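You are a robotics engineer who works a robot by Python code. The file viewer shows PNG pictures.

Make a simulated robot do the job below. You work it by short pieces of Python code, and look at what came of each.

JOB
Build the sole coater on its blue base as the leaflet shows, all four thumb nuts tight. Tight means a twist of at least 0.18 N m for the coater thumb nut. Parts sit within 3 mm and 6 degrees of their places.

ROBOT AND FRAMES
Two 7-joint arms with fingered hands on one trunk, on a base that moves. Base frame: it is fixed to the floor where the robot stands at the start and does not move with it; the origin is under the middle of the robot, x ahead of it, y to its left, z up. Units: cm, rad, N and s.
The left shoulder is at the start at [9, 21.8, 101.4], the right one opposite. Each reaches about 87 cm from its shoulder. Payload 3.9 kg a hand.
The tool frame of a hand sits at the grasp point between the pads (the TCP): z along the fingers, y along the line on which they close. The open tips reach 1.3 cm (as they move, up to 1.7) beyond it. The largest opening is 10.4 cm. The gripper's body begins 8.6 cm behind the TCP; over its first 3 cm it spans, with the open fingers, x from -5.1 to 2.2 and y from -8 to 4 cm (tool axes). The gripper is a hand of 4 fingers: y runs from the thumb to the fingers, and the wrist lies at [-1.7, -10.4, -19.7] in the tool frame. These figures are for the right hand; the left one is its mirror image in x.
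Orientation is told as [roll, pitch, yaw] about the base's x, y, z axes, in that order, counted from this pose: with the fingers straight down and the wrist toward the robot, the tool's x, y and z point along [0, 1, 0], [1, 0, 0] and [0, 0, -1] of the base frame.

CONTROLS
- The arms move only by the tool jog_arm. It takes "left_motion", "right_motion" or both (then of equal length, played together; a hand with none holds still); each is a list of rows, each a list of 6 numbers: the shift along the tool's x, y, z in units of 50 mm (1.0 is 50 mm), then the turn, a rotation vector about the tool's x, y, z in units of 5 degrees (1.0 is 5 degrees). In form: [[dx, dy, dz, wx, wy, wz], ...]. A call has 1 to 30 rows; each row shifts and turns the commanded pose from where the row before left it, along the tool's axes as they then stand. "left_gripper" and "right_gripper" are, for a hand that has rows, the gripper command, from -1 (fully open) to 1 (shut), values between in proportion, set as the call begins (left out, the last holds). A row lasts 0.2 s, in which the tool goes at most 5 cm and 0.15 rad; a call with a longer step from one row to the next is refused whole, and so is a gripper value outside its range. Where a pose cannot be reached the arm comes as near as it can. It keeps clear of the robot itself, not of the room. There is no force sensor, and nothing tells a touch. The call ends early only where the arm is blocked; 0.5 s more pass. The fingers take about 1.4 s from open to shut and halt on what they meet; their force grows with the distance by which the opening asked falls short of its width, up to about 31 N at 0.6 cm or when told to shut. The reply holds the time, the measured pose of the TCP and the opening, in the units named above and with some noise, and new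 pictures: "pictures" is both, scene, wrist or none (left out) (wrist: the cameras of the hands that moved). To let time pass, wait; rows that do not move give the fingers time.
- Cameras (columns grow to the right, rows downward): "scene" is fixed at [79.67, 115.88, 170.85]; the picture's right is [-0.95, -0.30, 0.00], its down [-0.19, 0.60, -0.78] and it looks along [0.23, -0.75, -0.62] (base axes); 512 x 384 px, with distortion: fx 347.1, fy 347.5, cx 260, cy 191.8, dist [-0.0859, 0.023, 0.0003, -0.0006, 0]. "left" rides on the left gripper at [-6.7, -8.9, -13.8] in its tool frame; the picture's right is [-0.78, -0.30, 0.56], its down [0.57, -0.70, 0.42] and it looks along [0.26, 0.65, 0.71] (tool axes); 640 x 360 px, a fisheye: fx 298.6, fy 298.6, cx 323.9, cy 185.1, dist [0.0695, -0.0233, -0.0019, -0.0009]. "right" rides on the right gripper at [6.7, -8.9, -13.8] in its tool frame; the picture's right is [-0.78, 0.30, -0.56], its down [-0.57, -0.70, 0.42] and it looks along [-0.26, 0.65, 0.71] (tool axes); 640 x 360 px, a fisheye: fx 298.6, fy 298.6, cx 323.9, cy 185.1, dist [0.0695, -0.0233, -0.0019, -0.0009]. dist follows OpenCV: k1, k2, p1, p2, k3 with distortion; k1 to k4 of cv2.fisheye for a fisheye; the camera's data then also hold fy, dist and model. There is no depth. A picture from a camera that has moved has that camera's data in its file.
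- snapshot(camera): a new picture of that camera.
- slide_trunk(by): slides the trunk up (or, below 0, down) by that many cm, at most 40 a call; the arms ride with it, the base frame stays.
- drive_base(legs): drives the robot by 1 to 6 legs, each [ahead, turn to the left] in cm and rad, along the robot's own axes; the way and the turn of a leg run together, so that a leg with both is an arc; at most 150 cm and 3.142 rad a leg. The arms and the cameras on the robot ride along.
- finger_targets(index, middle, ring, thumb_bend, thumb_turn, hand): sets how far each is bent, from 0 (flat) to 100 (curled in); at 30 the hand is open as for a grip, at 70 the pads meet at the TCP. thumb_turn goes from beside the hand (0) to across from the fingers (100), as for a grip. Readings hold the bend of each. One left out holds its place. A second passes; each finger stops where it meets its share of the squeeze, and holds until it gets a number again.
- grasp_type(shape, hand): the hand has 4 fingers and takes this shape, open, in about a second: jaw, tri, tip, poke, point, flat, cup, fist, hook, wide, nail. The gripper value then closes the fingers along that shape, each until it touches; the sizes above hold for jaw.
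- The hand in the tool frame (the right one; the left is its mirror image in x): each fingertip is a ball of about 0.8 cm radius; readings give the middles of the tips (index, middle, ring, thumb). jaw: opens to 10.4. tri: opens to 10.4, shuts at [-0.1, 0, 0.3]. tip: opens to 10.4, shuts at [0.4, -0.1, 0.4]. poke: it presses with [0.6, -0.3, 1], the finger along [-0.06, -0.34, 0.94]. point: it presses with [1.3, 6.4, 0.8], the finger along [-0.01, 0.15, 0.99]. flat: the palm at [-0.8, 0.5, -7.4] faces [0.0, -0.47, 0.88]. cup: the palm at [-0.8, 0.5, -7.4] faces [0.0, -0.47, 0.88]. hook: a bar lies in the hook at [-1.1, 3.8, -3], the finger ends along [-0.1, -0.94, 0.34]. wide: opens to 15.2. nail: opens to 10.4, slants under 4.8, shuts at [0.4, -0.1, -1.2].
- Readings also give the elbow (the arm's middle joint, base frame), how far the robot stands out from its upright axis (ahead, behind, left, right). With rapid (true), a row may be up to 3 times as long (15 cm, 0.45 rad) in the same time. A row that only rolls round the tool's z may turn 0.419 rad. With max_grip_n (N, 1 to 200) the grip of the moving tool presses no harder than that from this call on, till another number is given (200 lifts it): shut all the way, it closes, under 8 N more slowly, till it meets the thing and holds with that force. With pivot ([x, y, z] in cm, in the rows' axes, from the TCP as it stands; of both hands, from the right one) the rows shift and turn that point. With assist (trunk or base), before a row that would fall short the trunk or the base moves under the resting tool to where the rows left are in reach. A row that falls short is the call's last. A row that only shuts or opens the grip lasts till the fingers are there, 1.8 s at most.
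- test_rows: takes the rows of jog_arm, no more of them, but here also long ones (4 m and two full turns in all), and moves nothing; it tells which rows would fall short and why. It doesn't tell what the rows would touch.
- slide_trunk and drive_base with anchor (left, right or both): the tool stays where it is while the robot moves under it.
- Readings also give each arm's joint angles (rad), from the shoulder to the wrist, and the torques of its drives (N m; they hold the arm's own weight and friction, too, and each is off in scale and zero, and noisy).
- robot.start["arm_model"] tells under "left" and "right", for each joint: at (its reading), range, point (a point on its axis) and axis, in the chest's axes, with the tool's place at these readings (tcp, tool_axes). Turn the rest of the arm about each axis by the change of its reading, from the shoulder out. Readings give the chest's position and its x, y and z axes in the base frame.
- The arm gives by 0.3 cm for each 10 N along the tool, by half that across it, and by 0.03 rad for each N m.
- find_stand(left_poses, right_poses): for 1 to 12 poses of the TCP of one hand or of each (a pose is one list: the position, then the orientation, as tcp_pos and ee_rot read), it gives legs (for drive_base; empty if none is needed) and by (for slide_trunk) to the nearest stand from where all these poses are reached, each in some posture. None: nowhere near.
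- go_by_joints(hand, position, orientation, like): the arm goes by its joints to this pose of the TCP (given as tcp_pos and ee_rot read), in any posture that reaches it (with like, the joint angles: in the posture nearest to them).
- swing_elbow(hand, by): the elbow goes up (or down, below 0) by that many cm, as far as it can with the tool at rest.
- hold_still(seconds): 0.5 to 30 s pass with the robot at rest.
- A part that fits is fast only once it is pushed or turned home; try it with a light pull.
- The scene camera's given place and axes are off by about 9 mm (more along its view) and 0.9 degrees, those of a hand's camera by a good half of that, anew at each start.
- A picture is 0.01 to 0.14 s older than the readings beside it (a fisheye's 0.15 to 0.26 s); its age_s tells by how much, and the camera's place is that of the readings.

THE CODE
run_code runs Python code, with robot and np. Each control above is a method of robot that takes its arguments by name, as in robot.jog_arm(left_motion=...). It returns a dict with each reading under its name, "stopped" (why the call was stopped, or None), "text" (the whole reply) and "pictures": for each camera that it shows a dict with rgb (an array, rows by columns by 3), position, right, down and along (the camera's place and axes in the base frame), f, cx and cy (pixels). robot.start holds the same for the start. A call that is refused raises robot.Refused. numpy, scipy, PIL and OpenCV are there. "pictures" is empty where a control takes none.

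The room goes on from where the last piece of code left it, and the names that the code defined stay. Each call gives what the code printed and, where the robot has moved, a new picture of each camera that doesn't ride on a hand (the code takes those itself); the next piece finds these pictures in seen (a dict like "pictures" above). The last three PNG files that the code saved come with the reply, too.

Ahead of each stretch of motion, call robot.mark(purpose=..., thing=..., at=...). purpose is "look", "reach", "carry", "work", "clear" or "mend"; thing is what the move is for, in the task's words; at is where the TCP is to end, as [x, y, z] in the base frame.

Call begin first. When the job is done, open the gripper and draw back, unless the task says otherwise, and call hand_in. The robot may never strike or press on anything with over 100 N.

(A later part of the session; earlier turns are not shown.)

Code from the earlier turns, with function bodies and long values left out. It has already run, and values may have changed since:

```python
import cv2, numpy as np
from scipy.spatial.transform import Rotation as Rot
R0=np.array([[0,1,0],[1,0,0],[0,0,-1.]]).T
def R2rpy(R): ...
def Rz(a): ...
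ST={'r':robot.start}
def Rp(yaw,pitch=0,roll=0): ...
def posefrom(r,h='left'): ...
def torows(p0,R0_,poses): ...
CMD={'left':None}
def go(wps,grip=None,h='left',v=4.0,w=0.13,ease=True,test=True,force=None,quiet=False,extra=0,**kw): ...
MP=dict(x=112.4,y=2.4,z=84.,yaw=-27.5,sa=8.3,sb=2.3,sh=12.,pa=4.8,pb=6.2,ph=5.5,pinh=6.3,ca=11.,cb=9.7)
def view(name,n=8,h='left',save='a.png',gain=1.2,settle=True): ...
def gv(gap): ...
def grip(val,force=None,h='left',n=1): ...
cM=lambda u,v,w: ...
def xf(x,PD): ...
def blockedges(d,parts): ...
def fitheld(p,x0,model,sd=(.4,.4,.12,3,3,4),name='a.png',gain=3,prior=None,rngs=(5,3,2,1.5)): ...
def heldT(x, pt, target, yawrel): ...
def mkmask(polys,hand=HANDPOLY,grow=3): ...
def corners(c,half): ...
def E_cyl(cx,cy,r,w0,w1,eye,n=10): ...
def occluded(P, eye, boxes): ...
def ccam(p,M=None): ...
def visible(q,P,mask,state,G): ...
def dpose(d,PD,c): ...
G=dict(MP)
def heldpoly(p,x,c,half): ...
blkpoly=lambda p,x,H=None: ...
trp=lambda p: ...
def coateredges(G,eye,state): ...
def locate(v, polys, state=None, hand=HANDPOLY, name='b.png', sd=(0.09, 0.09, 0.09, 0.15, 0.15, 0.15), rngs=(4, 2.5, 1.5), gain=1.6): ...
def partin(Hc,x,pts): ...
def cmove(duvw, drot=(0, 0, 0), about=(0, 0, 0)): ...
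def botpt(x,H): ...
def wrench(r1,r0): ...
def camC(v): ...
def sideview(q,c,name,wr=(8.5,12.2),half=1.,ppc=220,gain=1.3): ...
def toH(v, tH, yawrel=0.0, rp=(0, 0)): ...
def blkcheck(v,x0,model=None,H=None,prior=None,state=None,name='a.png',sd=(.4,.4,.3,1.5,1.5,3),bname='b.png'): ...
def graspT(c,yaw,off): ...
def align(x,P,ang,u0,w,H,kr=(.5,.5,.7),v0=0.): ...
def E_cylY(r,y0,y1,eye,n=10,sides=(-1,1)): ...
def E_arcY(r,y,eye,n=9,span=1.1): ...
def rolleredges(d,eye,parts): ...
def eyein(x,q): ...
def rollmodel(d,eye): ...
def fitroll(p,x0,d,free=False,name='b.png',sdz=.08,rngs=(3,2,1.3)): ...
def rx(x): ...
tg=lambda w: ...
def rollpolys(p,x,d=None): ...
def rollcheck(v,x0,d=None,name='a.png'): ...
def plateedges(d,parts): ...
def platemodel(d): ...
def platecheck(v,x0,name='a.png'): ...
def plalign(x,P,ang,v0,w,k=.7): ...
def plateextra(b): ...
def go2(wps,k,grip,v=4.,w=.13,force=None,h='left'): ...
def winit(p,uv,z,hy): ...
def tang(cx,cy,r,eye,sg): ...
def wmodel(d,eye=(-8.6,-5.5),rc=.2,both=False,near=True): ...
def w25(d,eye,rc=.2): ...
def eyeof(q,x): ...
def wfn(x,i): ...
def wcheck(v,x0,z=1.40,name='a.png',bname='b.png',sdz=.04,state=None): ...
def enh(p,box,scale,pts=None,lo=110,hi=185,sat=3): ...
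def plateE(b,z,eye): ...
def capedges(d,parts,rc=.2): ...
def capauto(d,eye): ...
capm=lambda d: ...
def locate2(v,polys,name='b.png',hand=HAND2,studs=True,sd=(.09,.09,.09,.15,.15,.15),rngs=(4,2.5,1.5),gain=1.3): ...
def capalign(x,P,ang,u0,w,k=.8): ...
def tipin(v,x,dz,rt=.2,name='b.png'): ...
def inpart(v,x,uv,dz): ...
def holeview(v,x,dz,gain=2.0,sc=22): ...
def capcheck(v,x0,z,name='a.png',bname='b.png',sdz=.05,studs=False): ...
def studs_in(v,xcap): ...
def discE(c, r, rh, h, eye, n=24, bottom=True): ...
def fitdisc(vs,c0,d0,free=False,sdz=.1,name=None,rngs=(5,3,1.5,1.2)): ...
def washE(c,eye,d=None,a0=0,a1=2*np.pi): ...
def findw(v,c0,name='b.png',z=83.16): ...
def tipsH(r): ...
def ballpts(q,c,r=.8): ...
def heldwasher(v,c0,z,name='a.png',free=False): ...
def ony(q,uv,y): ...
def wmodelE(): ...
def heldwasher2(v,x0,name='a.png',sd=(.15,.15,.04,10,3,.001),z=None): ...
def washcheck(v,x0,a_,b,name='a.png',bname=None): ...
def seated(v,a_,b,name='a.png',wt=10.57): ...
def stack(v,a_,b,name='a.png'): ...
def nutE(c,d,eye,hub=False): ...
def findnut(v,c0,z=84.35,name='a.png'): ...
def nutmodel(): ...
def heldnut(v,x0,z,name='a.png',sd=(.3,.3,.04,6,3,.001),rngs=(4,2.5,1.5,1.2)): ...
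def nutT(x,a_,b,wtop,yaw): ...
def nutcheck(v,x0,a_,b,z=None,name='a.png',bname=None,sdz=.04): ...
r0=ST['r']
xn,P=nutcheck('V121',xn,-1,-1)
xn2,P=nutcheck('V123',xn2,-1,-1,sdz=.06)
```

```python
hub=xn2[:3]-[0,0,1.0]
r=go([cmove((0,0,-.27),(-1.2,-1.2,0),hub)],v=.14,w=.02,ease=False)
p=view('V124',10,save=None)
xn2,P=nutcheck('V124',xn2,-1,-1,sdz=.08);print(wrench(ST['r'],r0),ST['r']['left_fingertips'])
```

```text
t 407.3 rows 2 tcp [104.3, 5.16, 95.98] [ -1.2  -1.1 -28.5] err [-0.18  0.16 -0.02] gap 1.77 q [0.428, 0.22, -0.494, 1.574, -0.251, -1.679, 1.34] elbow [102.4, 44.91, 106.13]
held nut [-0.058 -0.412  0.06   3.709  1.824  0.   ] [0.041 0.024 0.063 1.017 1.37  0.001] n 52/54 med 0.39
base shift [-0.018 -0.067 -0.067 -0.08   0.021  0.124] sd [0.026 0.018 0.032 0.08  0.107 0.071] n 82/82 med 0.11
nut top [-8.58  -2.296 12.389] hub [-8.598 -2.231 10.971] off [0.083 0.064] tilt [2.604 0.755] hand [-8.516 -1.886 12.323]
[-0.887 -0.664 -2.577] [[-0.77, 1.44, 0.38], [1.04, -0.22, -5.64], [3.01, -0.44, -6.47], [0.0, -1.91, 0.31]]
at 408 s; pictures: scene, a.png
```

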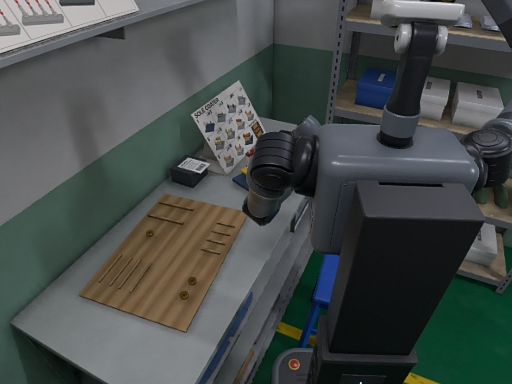

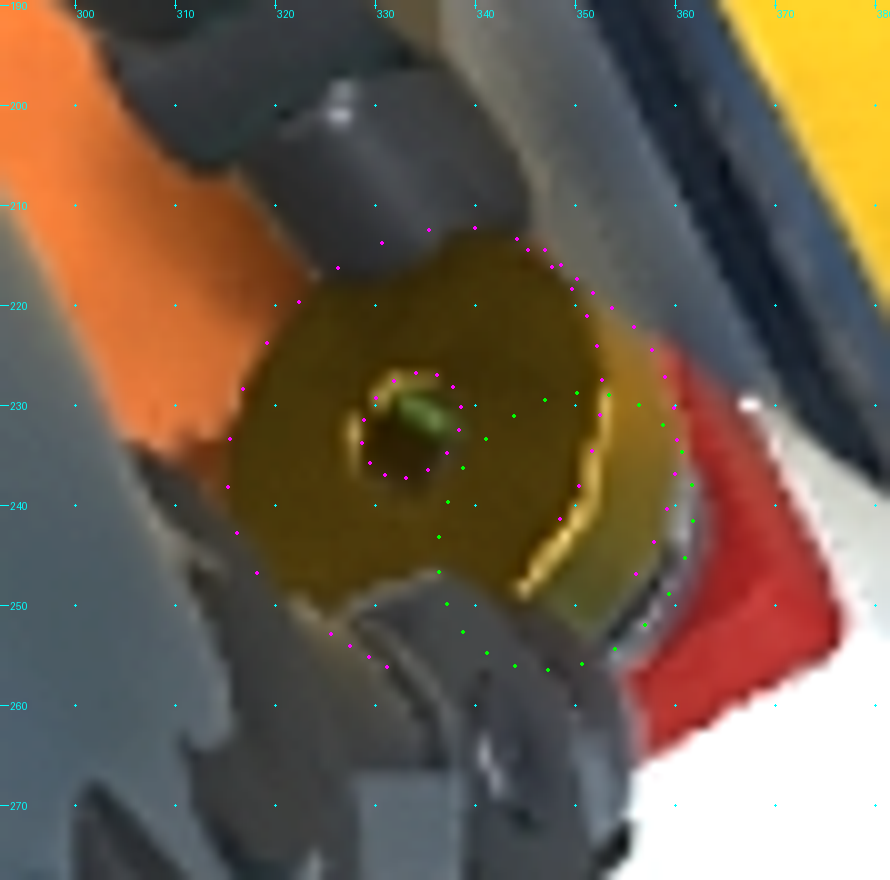

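```python
def yawof(R): return np.degrees(R2rpy(R))[2]
def axisnow(x):
    p,R=CMD['left'];return p+R@R0@np.array(x[:3])
def turnposes(ax,off,y0,y1,z0,z1,w,R_start=None):
    # poses with the in-hand point off on the vertical axis ax; z = height of the TCP
    n=max(2,int(np.ceil(abs(np.radians(y1-y0))/w))+1);wt=np.ones(n);wt[0]=wt[-1]=.5;s=np.cumsum(wt)/wt.sum();out=[]
    for k in s:
        y=y0+(y1-y0)*k;R=Rp(y)
        if R_start is not None and k<.4:
            tl=Rot.from_matrix(R_start@Rp(y0).T).as_rotvec()*(1-k/.4);R=Rot.from_rotvec(tl).as_matrix()@R
        o=R@R0@np.r_[off[:2],0];out.append((np.r_[ax[0]-o[0],ax[1]-o[1],z0+(z1-z0)*k],R))
    return out
def play(poses,grip=None,force=None,test=True,quiet=False,**kw):
    p0,Rr=CMD['left'];rows=torows(p0,Rr,poses)
    if test:
        x=robot.test_rows(left_motion=rows[:30])
        if 'every row is in reach' not in x['text']: print('NOT RUN',x['text'][:300]);return None
    a_=dict(left_motion=rows,**kw)
    if grip is not None: a_['left_gripper']=float(grip)
    if force is not None: a_['max_grip_n']=force
    r=robot.jog_arm(**a_);ST['r']=r
    if r['stopped']: print('STOPPED',r['stopped']);CMD['left']=posefrom(r)
    else: CMD['left']=poses[-1]
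    if not quiet: print('t',r['time_s'],'rows',len(rows),'tcp',r['left_tcp_pos'],np.degrees(r['left_ee_rot']).round(1),'err',(np.array(r['left_tcp_pos'])-CMD['left'][0]).round(2),'gap',r['left_finger_gap'],'tips',r['left_fingertips'][0],r['left_fingertips'][3],'elbow',r['left_elbow'])
    return r
NO=np.array([-.12,-.42,0.05]);AX=axisnow(NO)+Rz(np.radians(MP['yaw']))@[-.05,-.02,0];z0=CMD['left'][0][2];y0=yawof(CMD['left'][1]);print(AX,cM(-G['sa'],-G['sb'],12.3),z0,y0)
robot.mark(purpose='work',thing='first thumb nut',at=list(CMD['left'][0].round(1)))
r=play(turnposes(AX,NO,y0,-95,z0,z0-.06,.13,CMD['left'][1]))
p=view('V125',10,save='c.png')
xn2,P=nutcheck('V125',xn2,-1,-1,sdz=.08)
```

```text
[104.124   4.689  96.06 ] [104.06    4.895  96.083] 96.00363901668547 -28.000000407270214
t 410.2 rows 10 tcp [104.31, 4.83, 95.95] [  0.   -0.3 -95.4] err [-0.22  0.3   0.01] gap 1.76 tips [-0.77, 1.44, 0.38] [0.0, -1.91, 0.31] elbow [111.44, 49.18, 108.76]
held nut [-0.12  -0.409  0.075  3.974 -1.212  0.   ] [0.04  0.023 0.061 0.974 1.241 0.001] n 51/54 med 0.30
base shift [-0.005 -0.102 -0.126  0.071  0.023  0.026] sd [0.073 0.029 0.049 0.126 0.136 0.12 ] n 26/26 med 0.24
nut top [-8.821 -2.21  12.449] hub [-8.718 -2.209 11.033] off [-0.038  0.086] tilt [ 3.862 -1.53 ] hand [-8.397 -2.166 12.374]
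at 411 s; pictures: scene, c.png, a.png
```

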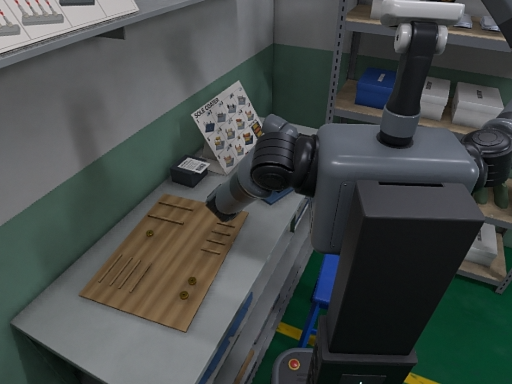

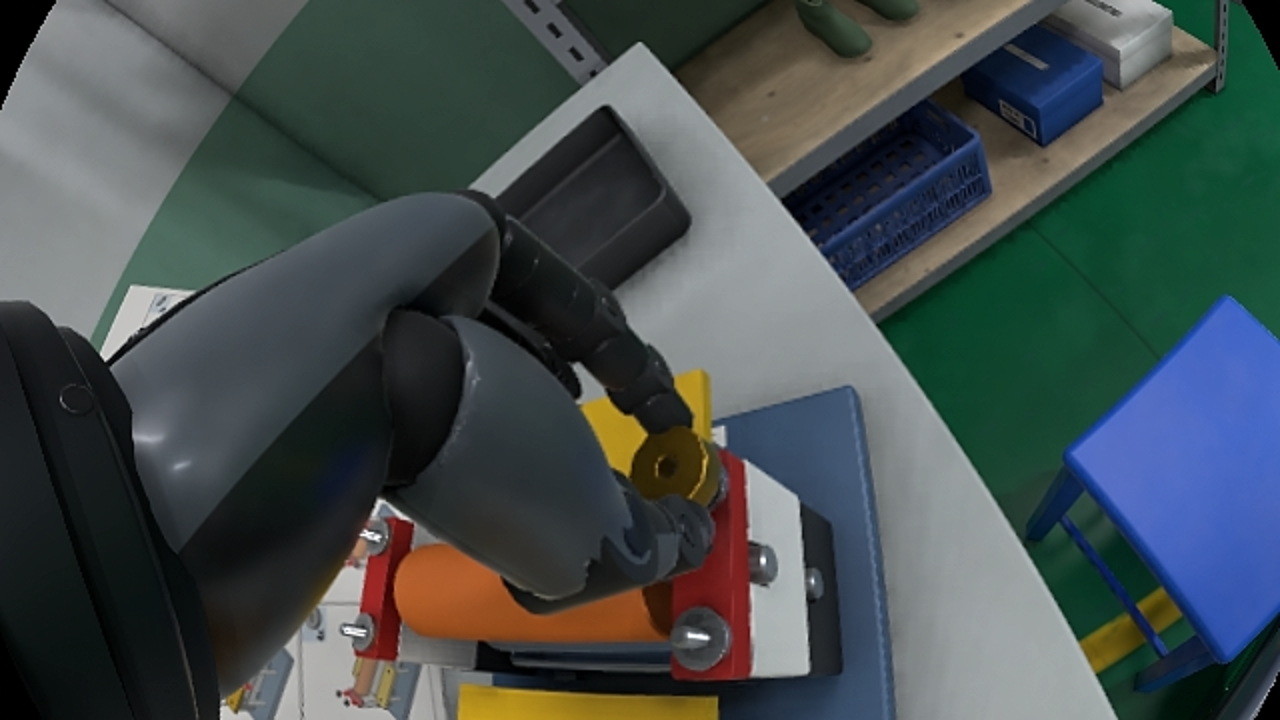

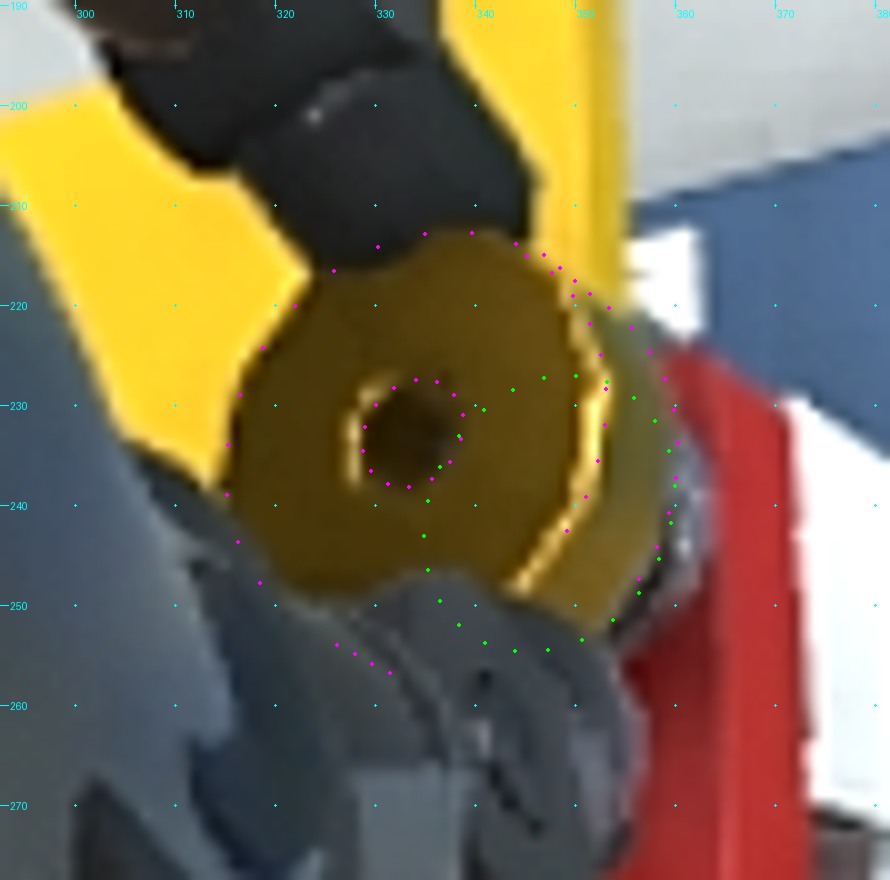

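```python
import inspect
p=view('V126',8,settle=False)
s=robot.snapshot(camera='scene')
from PIL import Image
im=s['pictures']['scene']['rgb'] if 'pictures' in s else s['rgb']
Image.fromarray(im).resize((1024,768),Image.LANCZOS).save('b.png')
x,P=nutcheck('V126',xn2,-1,-1,name='c.png')
print(robot.start['arm_model']['left'])
```

```text
held nut [-0.116 -0.404  0.062  3.942 -2.471  0.   ] [0.025 0.016 0.036 0.974 1.178 0.001] n 50/54 med 0.24
base shift [-0.037 -0.103 -0.147  0.044  0.062  0.048] sd [0.074 0.028 0.05  0.127 0.133 0.12 ] n 26/26 med 0.23
nut top [-8.783 -2.211 12.457] hub [-8.668 -2.238 11.042] off [0.012 0.057] tilt [ 3.877 -2.779] hand [-8.365 -2.165 12.395]
{'at': [1.42489, 1.17688, -0.35378, 1.73608, 1.34338, -2.0101, 0.71227], 'range': [[-1.15192, 2.96706], [-0.40143, 2.56563], [-2.56563, 2.56563], [0.03491, 2.51327], [-2.86234, 2.86234], [-2.00713, 2.00713], [-3.00197, 3.00197]], 'point': [[6.98, 15.35, 0.01], [9.01, 21.78, 1.69], [14.5, 28.39, 2.89], [28.5, 42.4, 8.03], [33.72, 37.94, 17.01], [43.66, 28.84, 36.84], [46.98, 28.84, 32.45]], 'axis': [[0.0001, -0.9553, -0.2955], [0.1453, -0.2924, 0.9452], [-0.6327, -0.762, -0.1384], [0.6632, -0.4408, -0.6048], [-0.2903, 0.5934, -0.7508], [-0.5225, -0.7556, -0.3951], [-0.6022, -0.0011, 0.7984]], 'slides': [False, False, False, False, False, False, False], 'tcp': [54.12, 27.19, 17.19], 'tool_axes': [[0.0009, 1.0, 0.0021], [1.0, -0.0009, 0.0005], [0.0005, 0.0021, -1.0]]}
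at 411 s; pictures: a.png, b.png, c.png
```

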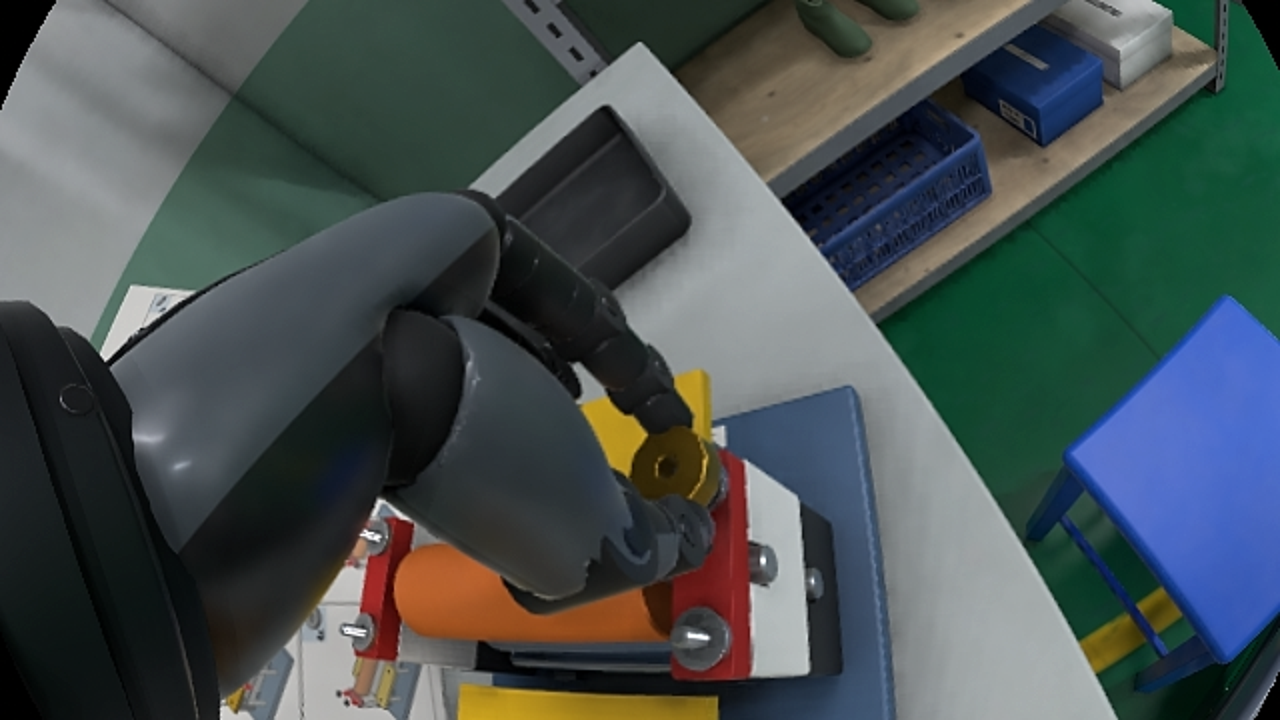

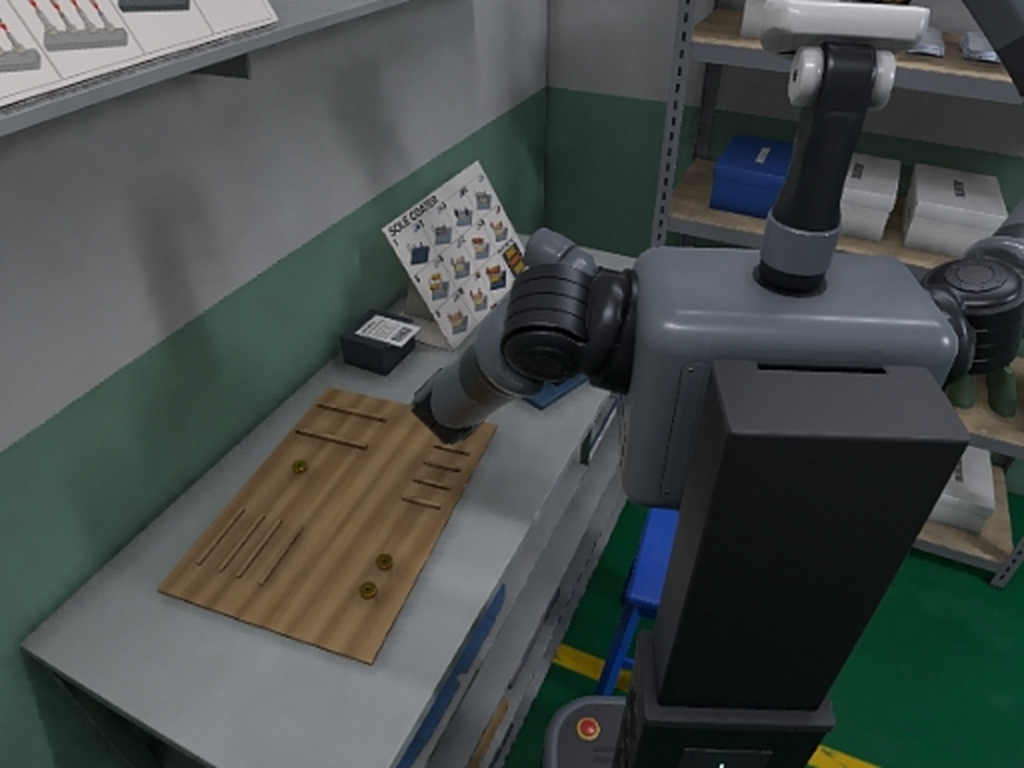

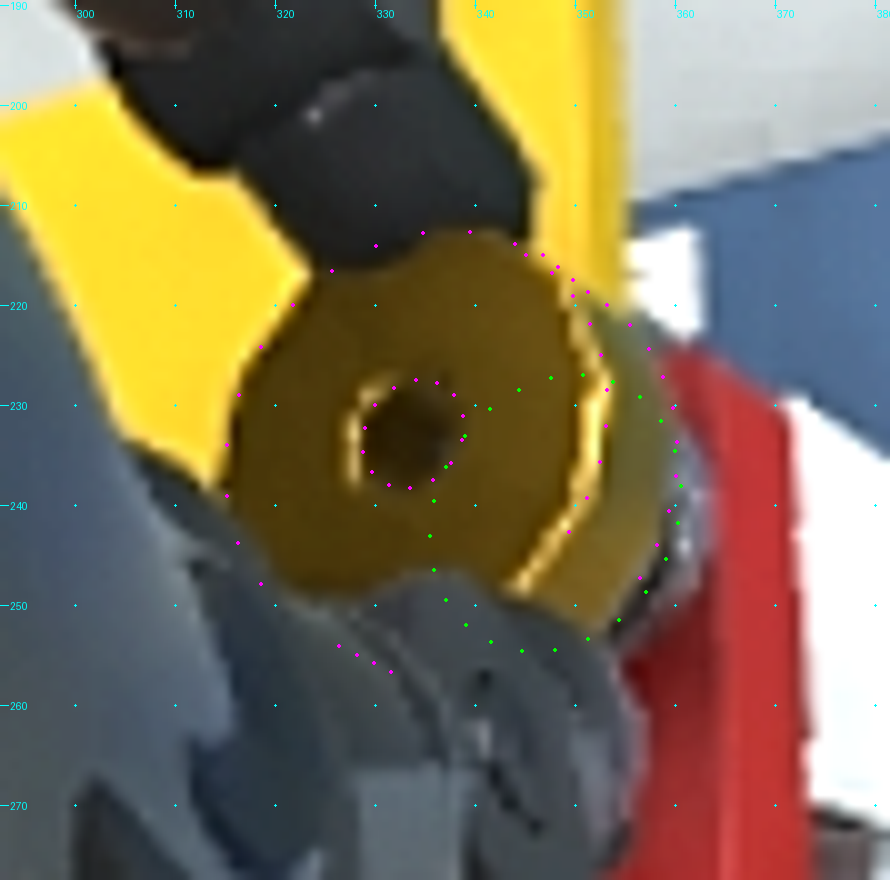

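```python
robot.mark(purpose='work',thing='first thumb nut',at=[104.3,4.9,95.9])
TR=[]
r0=ST['r']
ps=turnposes(AX,NO,-95,-165,95.944,95.92,.13)
r=play(ps)
print(r['left_joint angles'],r['left_joint torques'])
p=view('V127',8)
xn3,P=nutcheck('V127',xn2,-1,-1,name='c.png')
print(ST['r']['left_joint torques'])
```

```text
t 413.2 rows 11 tcp [104.05, 4.62, 96.03] [  -0.1   -0.2 -165.6] err [-0.07  0.37  0.11] gap 1.76 tips [-0.77, 1.44, 0.38] [0.0, -1.91, 0.31] elbow [113.13, 40.99, 115.9]
[0.73, 0.632, -0.49, 1.297, 1.452, -1.45, -1.138] [16.48, 5.74, 4.57, 3.02, 0.07, 0.21, -0.03]
held nut [-0.133 -0.378  0.049  3.73  -0.85   0.   ] [0.026 0.016 0.036 1.043 1.358 0.001] n 52/54 med 0.30
base shift [-0.04  -0.044 -0.087 -0.004  0.137  0.072] sd [0.027 0.022 0.036 0.112 0.101 0.124] n 35/35 med 0.18
nut top [-8.728 -2.199 12.406] hub [-8.684 -2.281 10.989] off [-0.004  0.014] tilt [ 3.656 -0.904] hand [-8.573 -2.569 12.356]
[16.26, 6.01, 4.73, 3.51, 0.01, 0.18, 0.01]
at 414 s; pictures: scene, a.png, c.png
```

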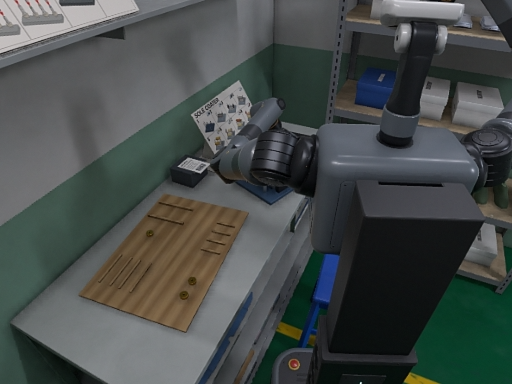

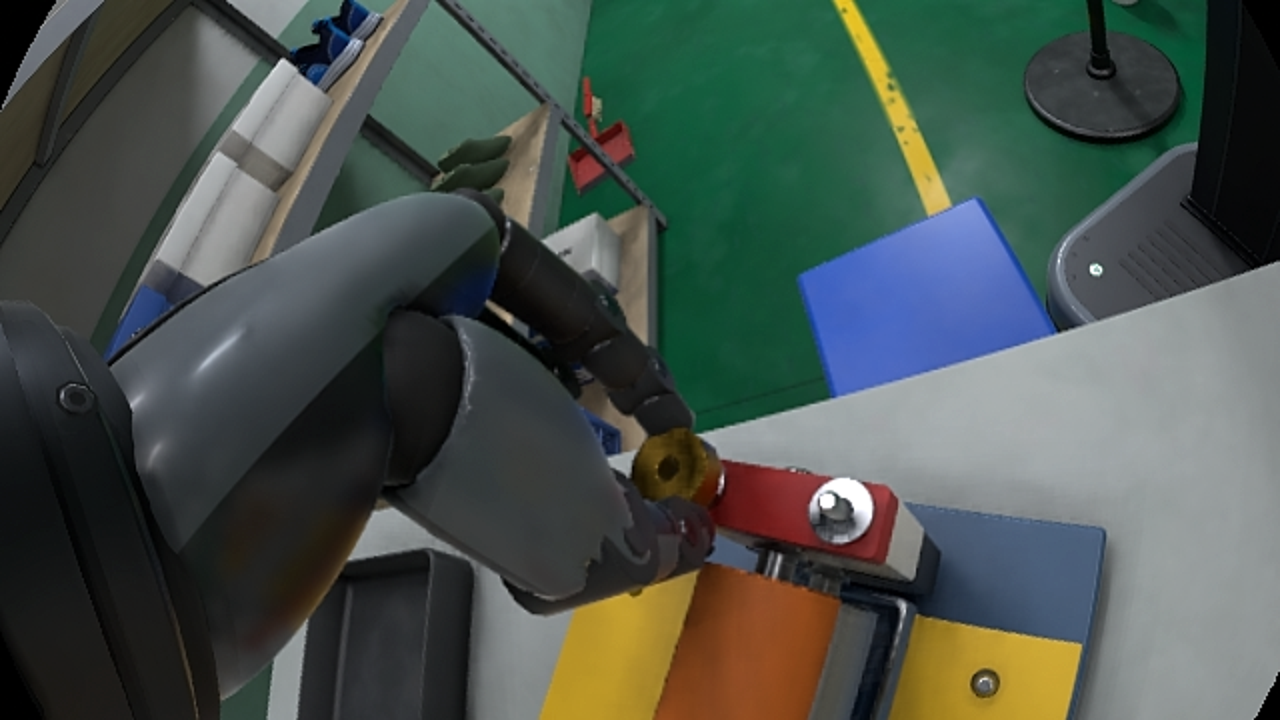

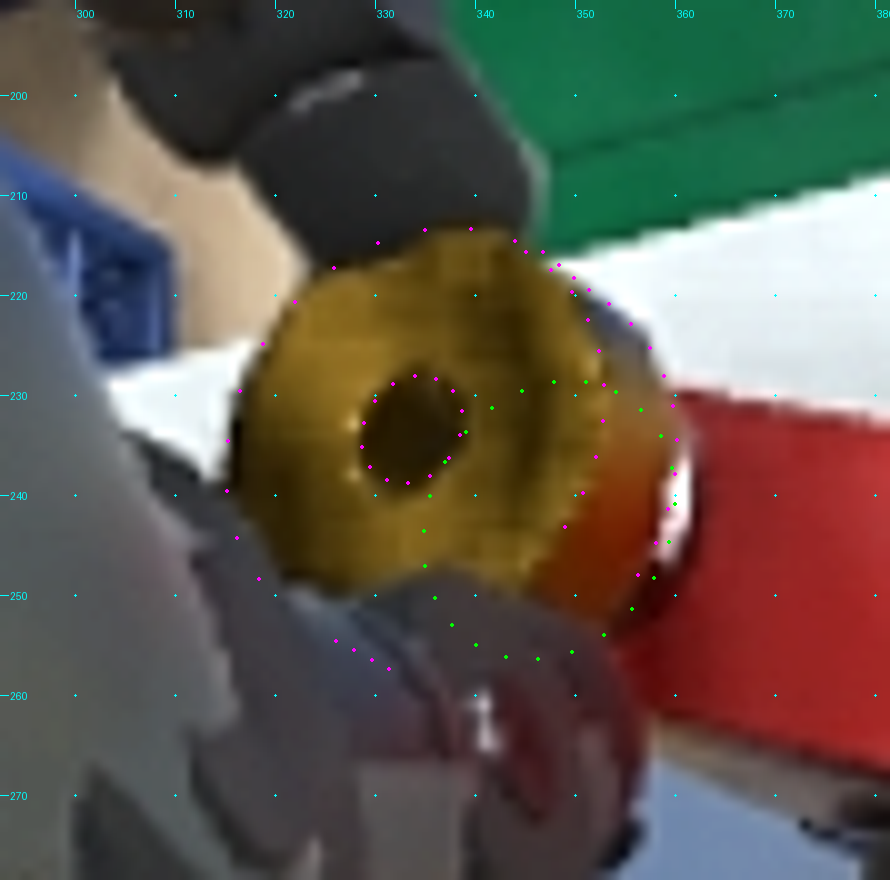

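```python
rg=ST['r']
r=grip(gv(3.5))
p=view('V128',8,settle=False)
print('load that was on the hand',wrench(rg,r), np.array(rg['left_joint torques'])-r['left_joint torques'])
xn4,P=nutcheck('V128',xn3,-1,-1,name='c.png',sdz=.15)
```

```text
t 415.2 gap 3.58 tips [[-0.86, 2.51, 0.36], [1.15, -0.32, -4.69], [3.0, -0.71, -5.49], [0.07, -2.72, 0.37]] bend [57.0, 93.0, 95.0, 56.0, 100.0] tcp [103.85, 4.51, 95.9] None
load that was on the hand [-2.826 -0.086 -3.445] [-1.55 -2.1  -1.33 -0.07  0.22 -0.15  0.02]
held nut [-0.206 -0.365  0.148  3.822 -1.197  0.   ] [0.054 0.032 0.083 1.046 1.336 0.001] n 54/54 med 0.32
base shift [-0.036 -0.145 -0.084 -0.036  0.128  0.03 ] sd [0.027 0.023 0.034 0.113 0.1   0.124] n 34/34 med 0.14
nut top [-8.755 -2.23  12.39 ] hub [-8.715 -2.316 10.973] off [-0.034 -0.021] tilt [ 3.66  -1.118] hand [-8.662 -2.638 12.24 ]
at 415 s; pictures: scene, a.png, c.png
```

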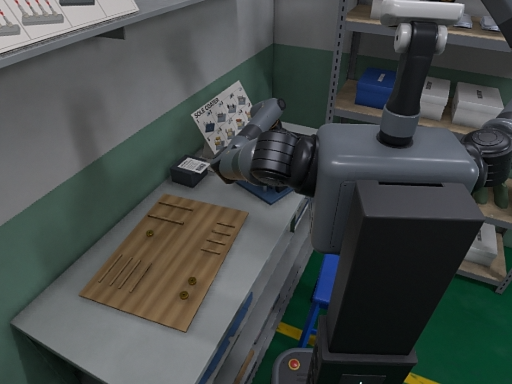

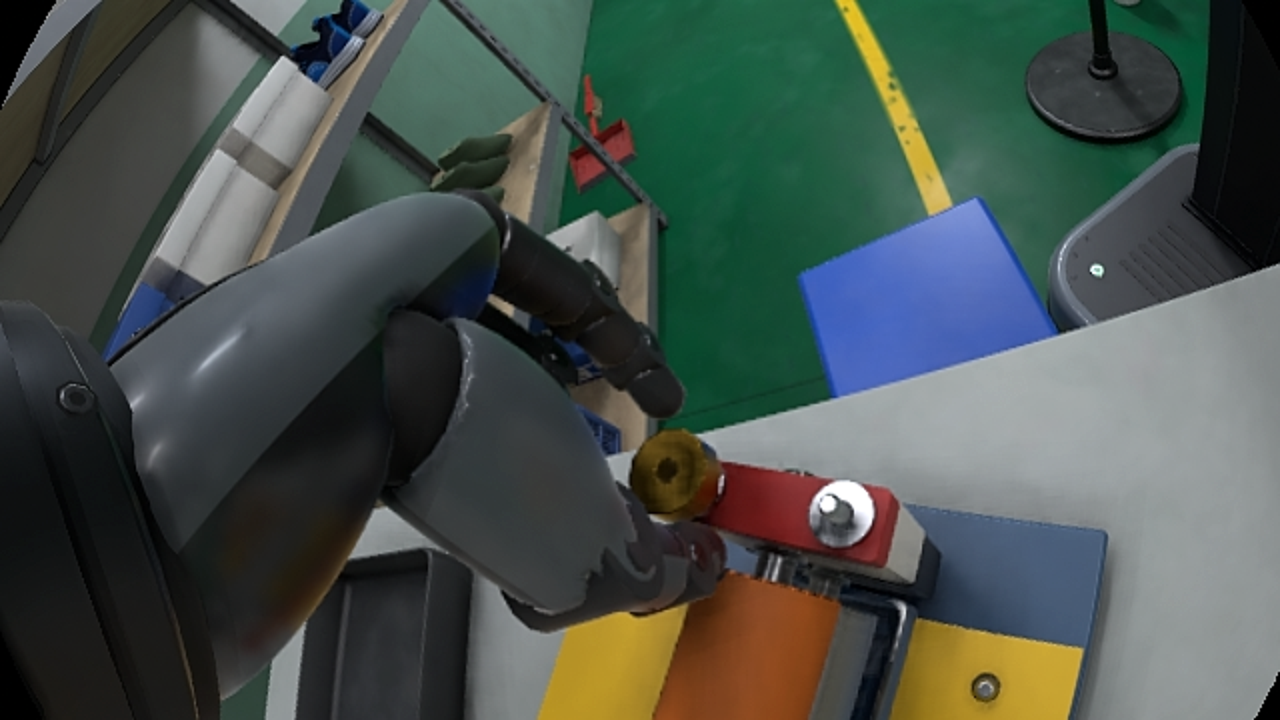

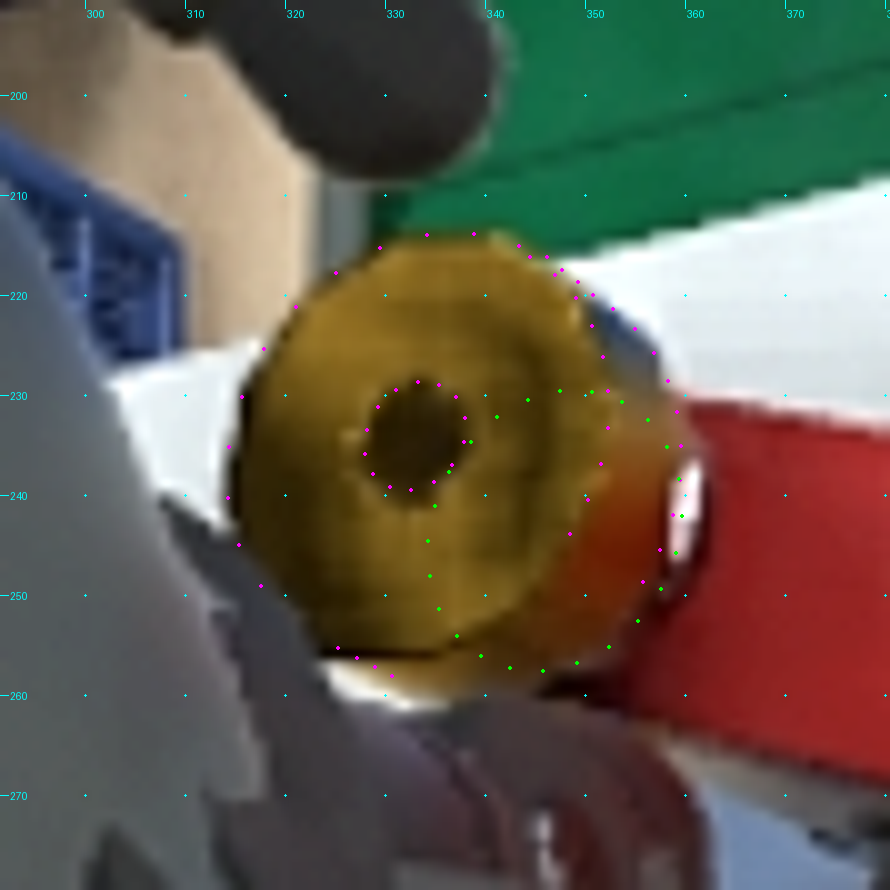

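```python
ps=turnposes(AX,NO,-165,45,95.92,95.95,.145)
print(len(ps))
r=play(ps)
print(r['left_joint angles'],r['left_joint torques'])
p=view('V129',8,settle=False)
xn5,P=nutcheck('V129',xn4,-1,-1,name='c.png',sdz=.15)
```

```text
27
t 421.7 rows 27 tcp [103.58, 5.33, 95.77] [-0.2 -0.1 44.8] err [-0.33  0.26 -0.18] gap 3.58 tips [-0.86, 2.51, 0.36] [0.07, -2.72, 0.37] elbow [106.68, 31.9, 121.81]
[1.148, 0.457, -1.232, 1.103, 1.15, -2.012, 2.939] [19.72, 6.35, 5.93, 0.59, -0.88, -0.97, -0.05]
held nut [-0.01  -0.602  0.327  0.827 -0.003  0.   ] [0.05  0.028 0.074 0.936 1.144 0.001] n 54/54 med 0.35
base shift [-0.065  0.104 -0.147  0.096 -0.089  0.597] sd [0.02  0.02  0.023 0.08  0.085 0.084] n 107/107 med 0.28
nut top [-8.68  -2.407 12.518] hub [-8.697 -2.403 11.098] off [-0.016 -0.109] tilt [0.68  0.065] hand [-9.249 -2.212 12.189]
at 422 s; pictures: scene, a.png, c.png
```

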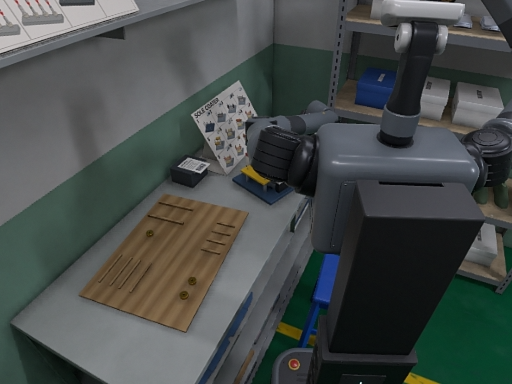

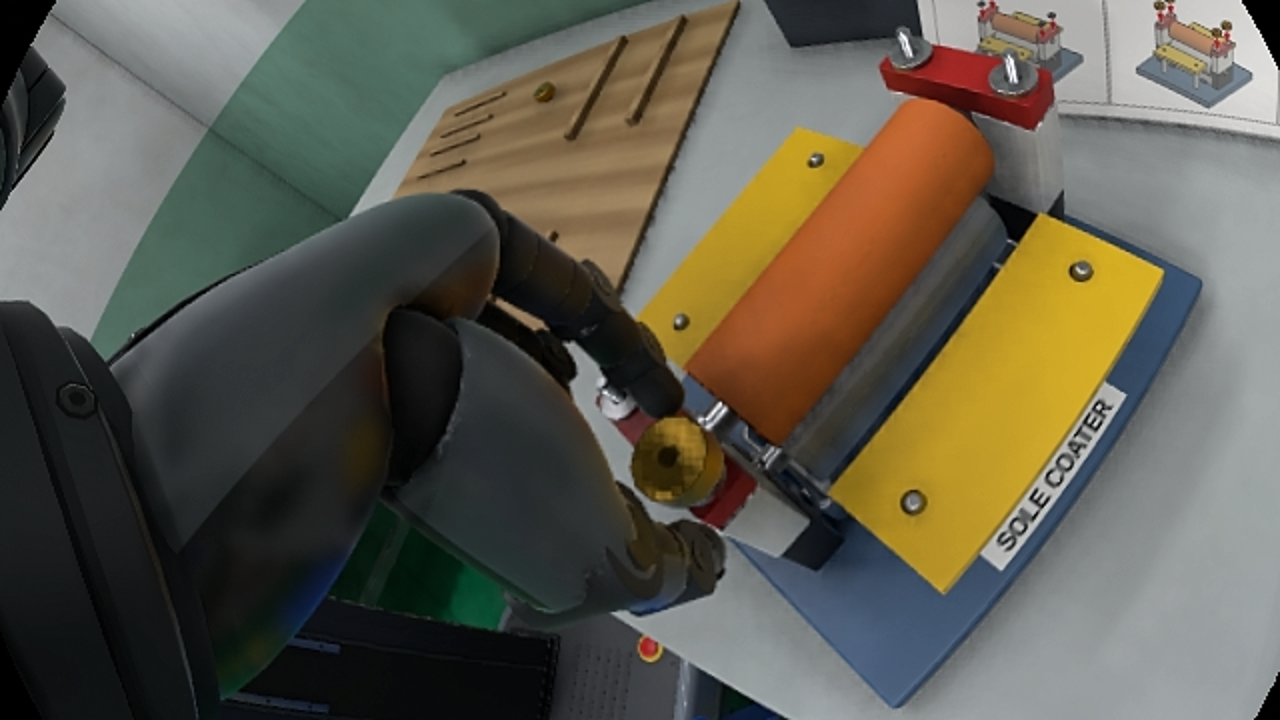

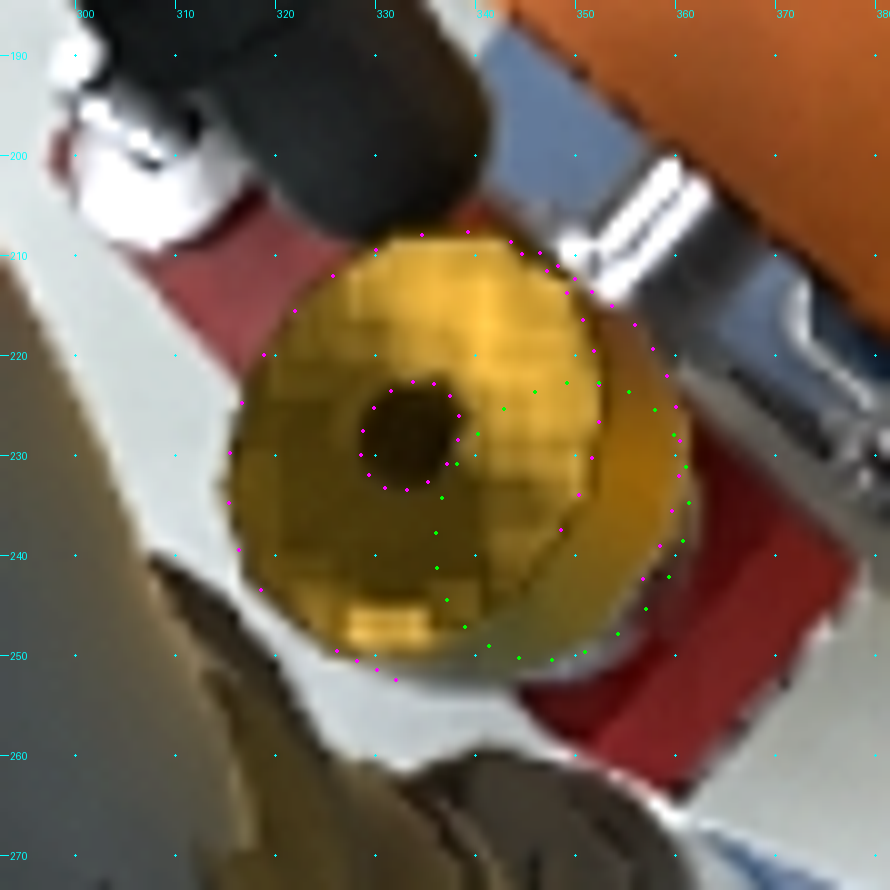

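```python
def zpath(poses,f):
    out=[]
    for p_,R_ in poses:
        y=yawof(R_); y=y-360 if y>100 else y
        out.append((np.r_[p_[:2],f(y)],R_))
    return out
p0,Rr=CMD['left']
r=play([(p0+[0.05,-0.05,.1],Rr)]*3,grip=1,force=10)
rA=r
ps=zpath(turnposes(AX,NO,45,-165,0,0,.14),lambda y:np.interp(y,[-165,-20,45],[95.80,95.86,96.05]))
r=play(ps)
print(r['left_joint angles'],r['left_joint torques'])
p=view('V130',8,settle=False)
xn6,P=nutcheck('V130',xn3,-1,-1,name='c.png',z=.1,sdz=.1)
```

```text
t 422.8 rows 3 tcp [103.79, 5.24, 95.93] [-0.3 -0.2 44.7] err [-0.17  0.22 -0.12] gap 2.1 tips [-0.84, 1.77, 0.49] [-0.01, -2.02, 0.34] elbow [106.68, 31.9, 121.81]
t 428.7 rows 28 tcp [103.84, 4.46, 95.78] [   0.1   -0.5 -165.3] err [-0.28  0.21 -0.02] gap 2.1 tips [-0.82, 1.52, 0.43] [0.01, -2.03, 0.15] elbow [117.13, 37.95, 128.8]
[1.206, 0.939, -1.388, 1.272, 2.211, -0.991, -1.281] [18.41, 5.96, 7.57, -0.47, 0.13, 0.01, 0.0]
held nut [-0.078 -0.383  0.093  4.129 -2.458  0.   ] [0.041 0.025 0.063 1.068 1.222 0.001] n 53/54 med 0.31
base shift [ 0.249 -0.008  0.001  0.044 -0.095 -0.162] sd [0.033 0.034 0.084 0.135 0.137 0.142] n 22/34 med 0.78
nut top [-9.122 -2.45  12.12 ] hub [-9.108 -2.576 10.706] off [-0.428 -0.281] tilt [ 4.095 -3.037] hand [-8.92  -2.785 12.028]
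at 429 s; pictures: scene, a.png, c.png
```

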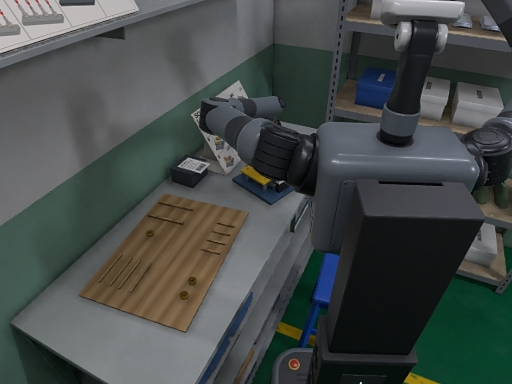

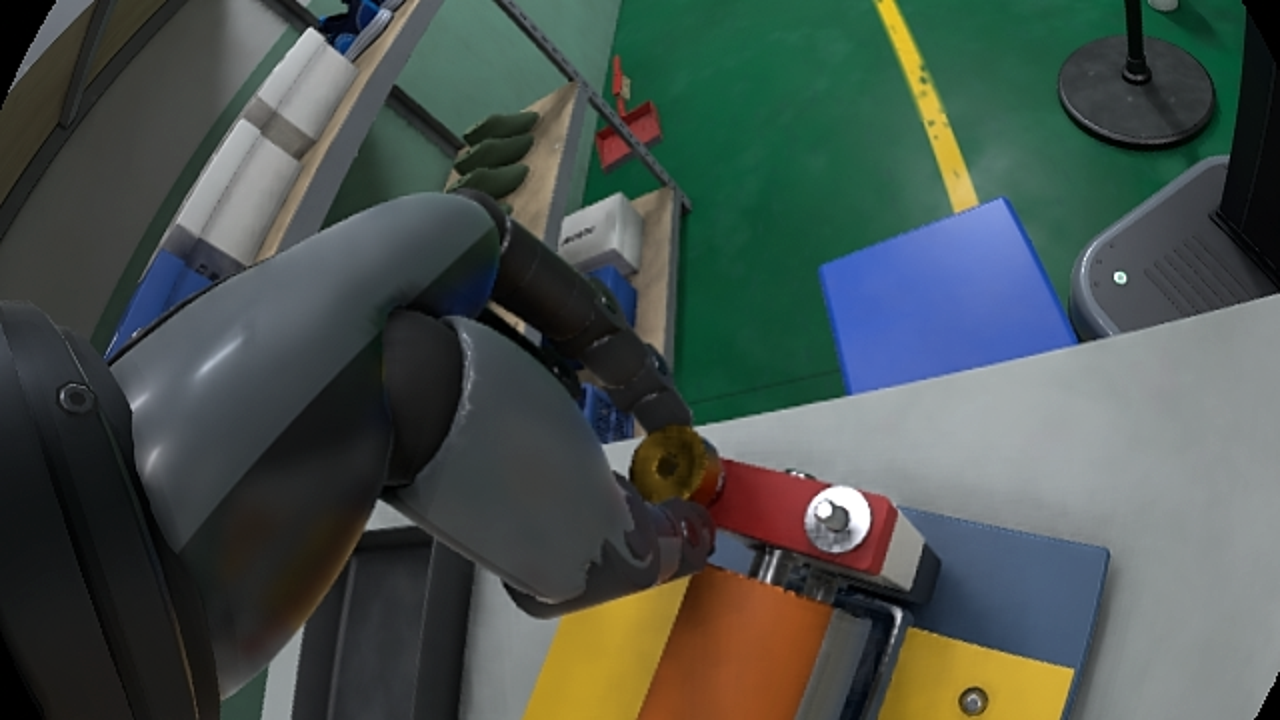

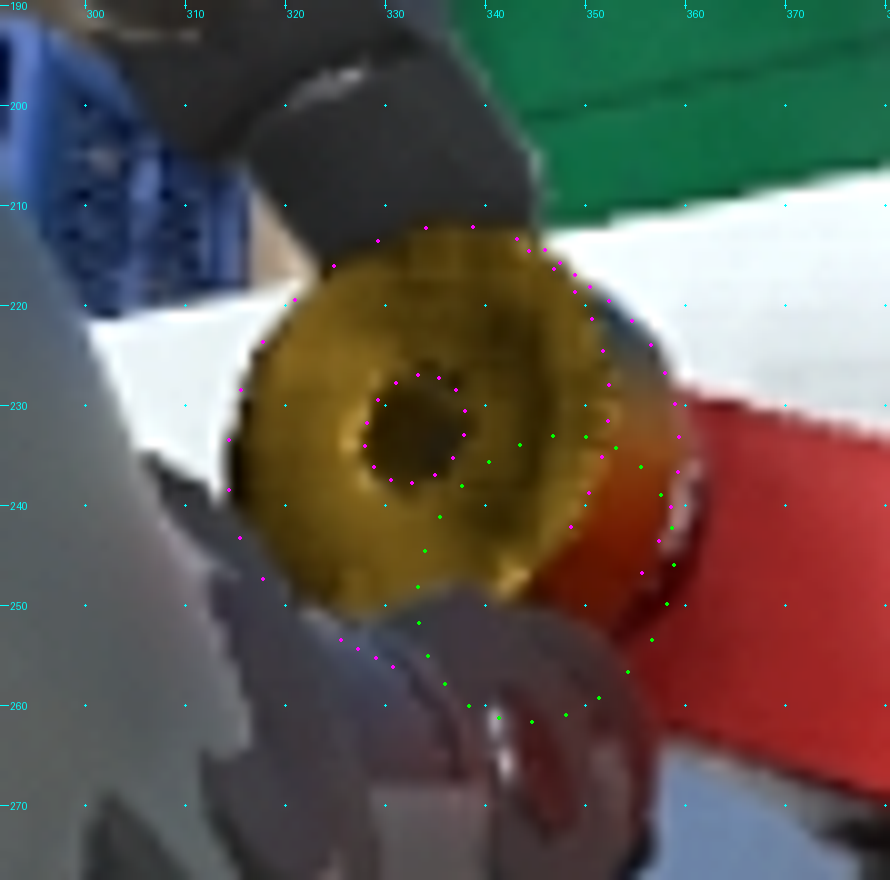

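```python
p=view('V131',8)
print(ST['r']['left_tcp_pos'],ST['r']['left_ee_rot'],ST['r']['left_joint torques'])
xn6,P=nutcheck('V131',xn3,-1,-1,name='c.png',z=.1,sdz=.1,bname='b.png')
```

```text
[103.84, 4.47, 95.78] [0.0, -0.006, -2.884] [18.22, 7.27, 7.08, -0.08, 0.06, 0.04, 0.07]
held nut [-0.142 -0.395  0.136  4.029 -3.546  0.   ] [0.045 0.026 0.068 0.962 1.203 0.001] n 54/54 med 0.29
base shift [-0.111 -0.167 -0.117 -0.021  0.131  0.09 ] sd [0.026 0.025 0.035 0.118 0.099 0.123] n 34/34 med 0.17
nut top [-8.726 -2.242 12.299] hub [-8.727 -2.38  10.885] off [-0.047 -0.085] tilt [ 4.059 -3.801] hand [-8.564 -2.63  12.164]
at 429 s; pictures: scene, a.png, b.png, c.png
```

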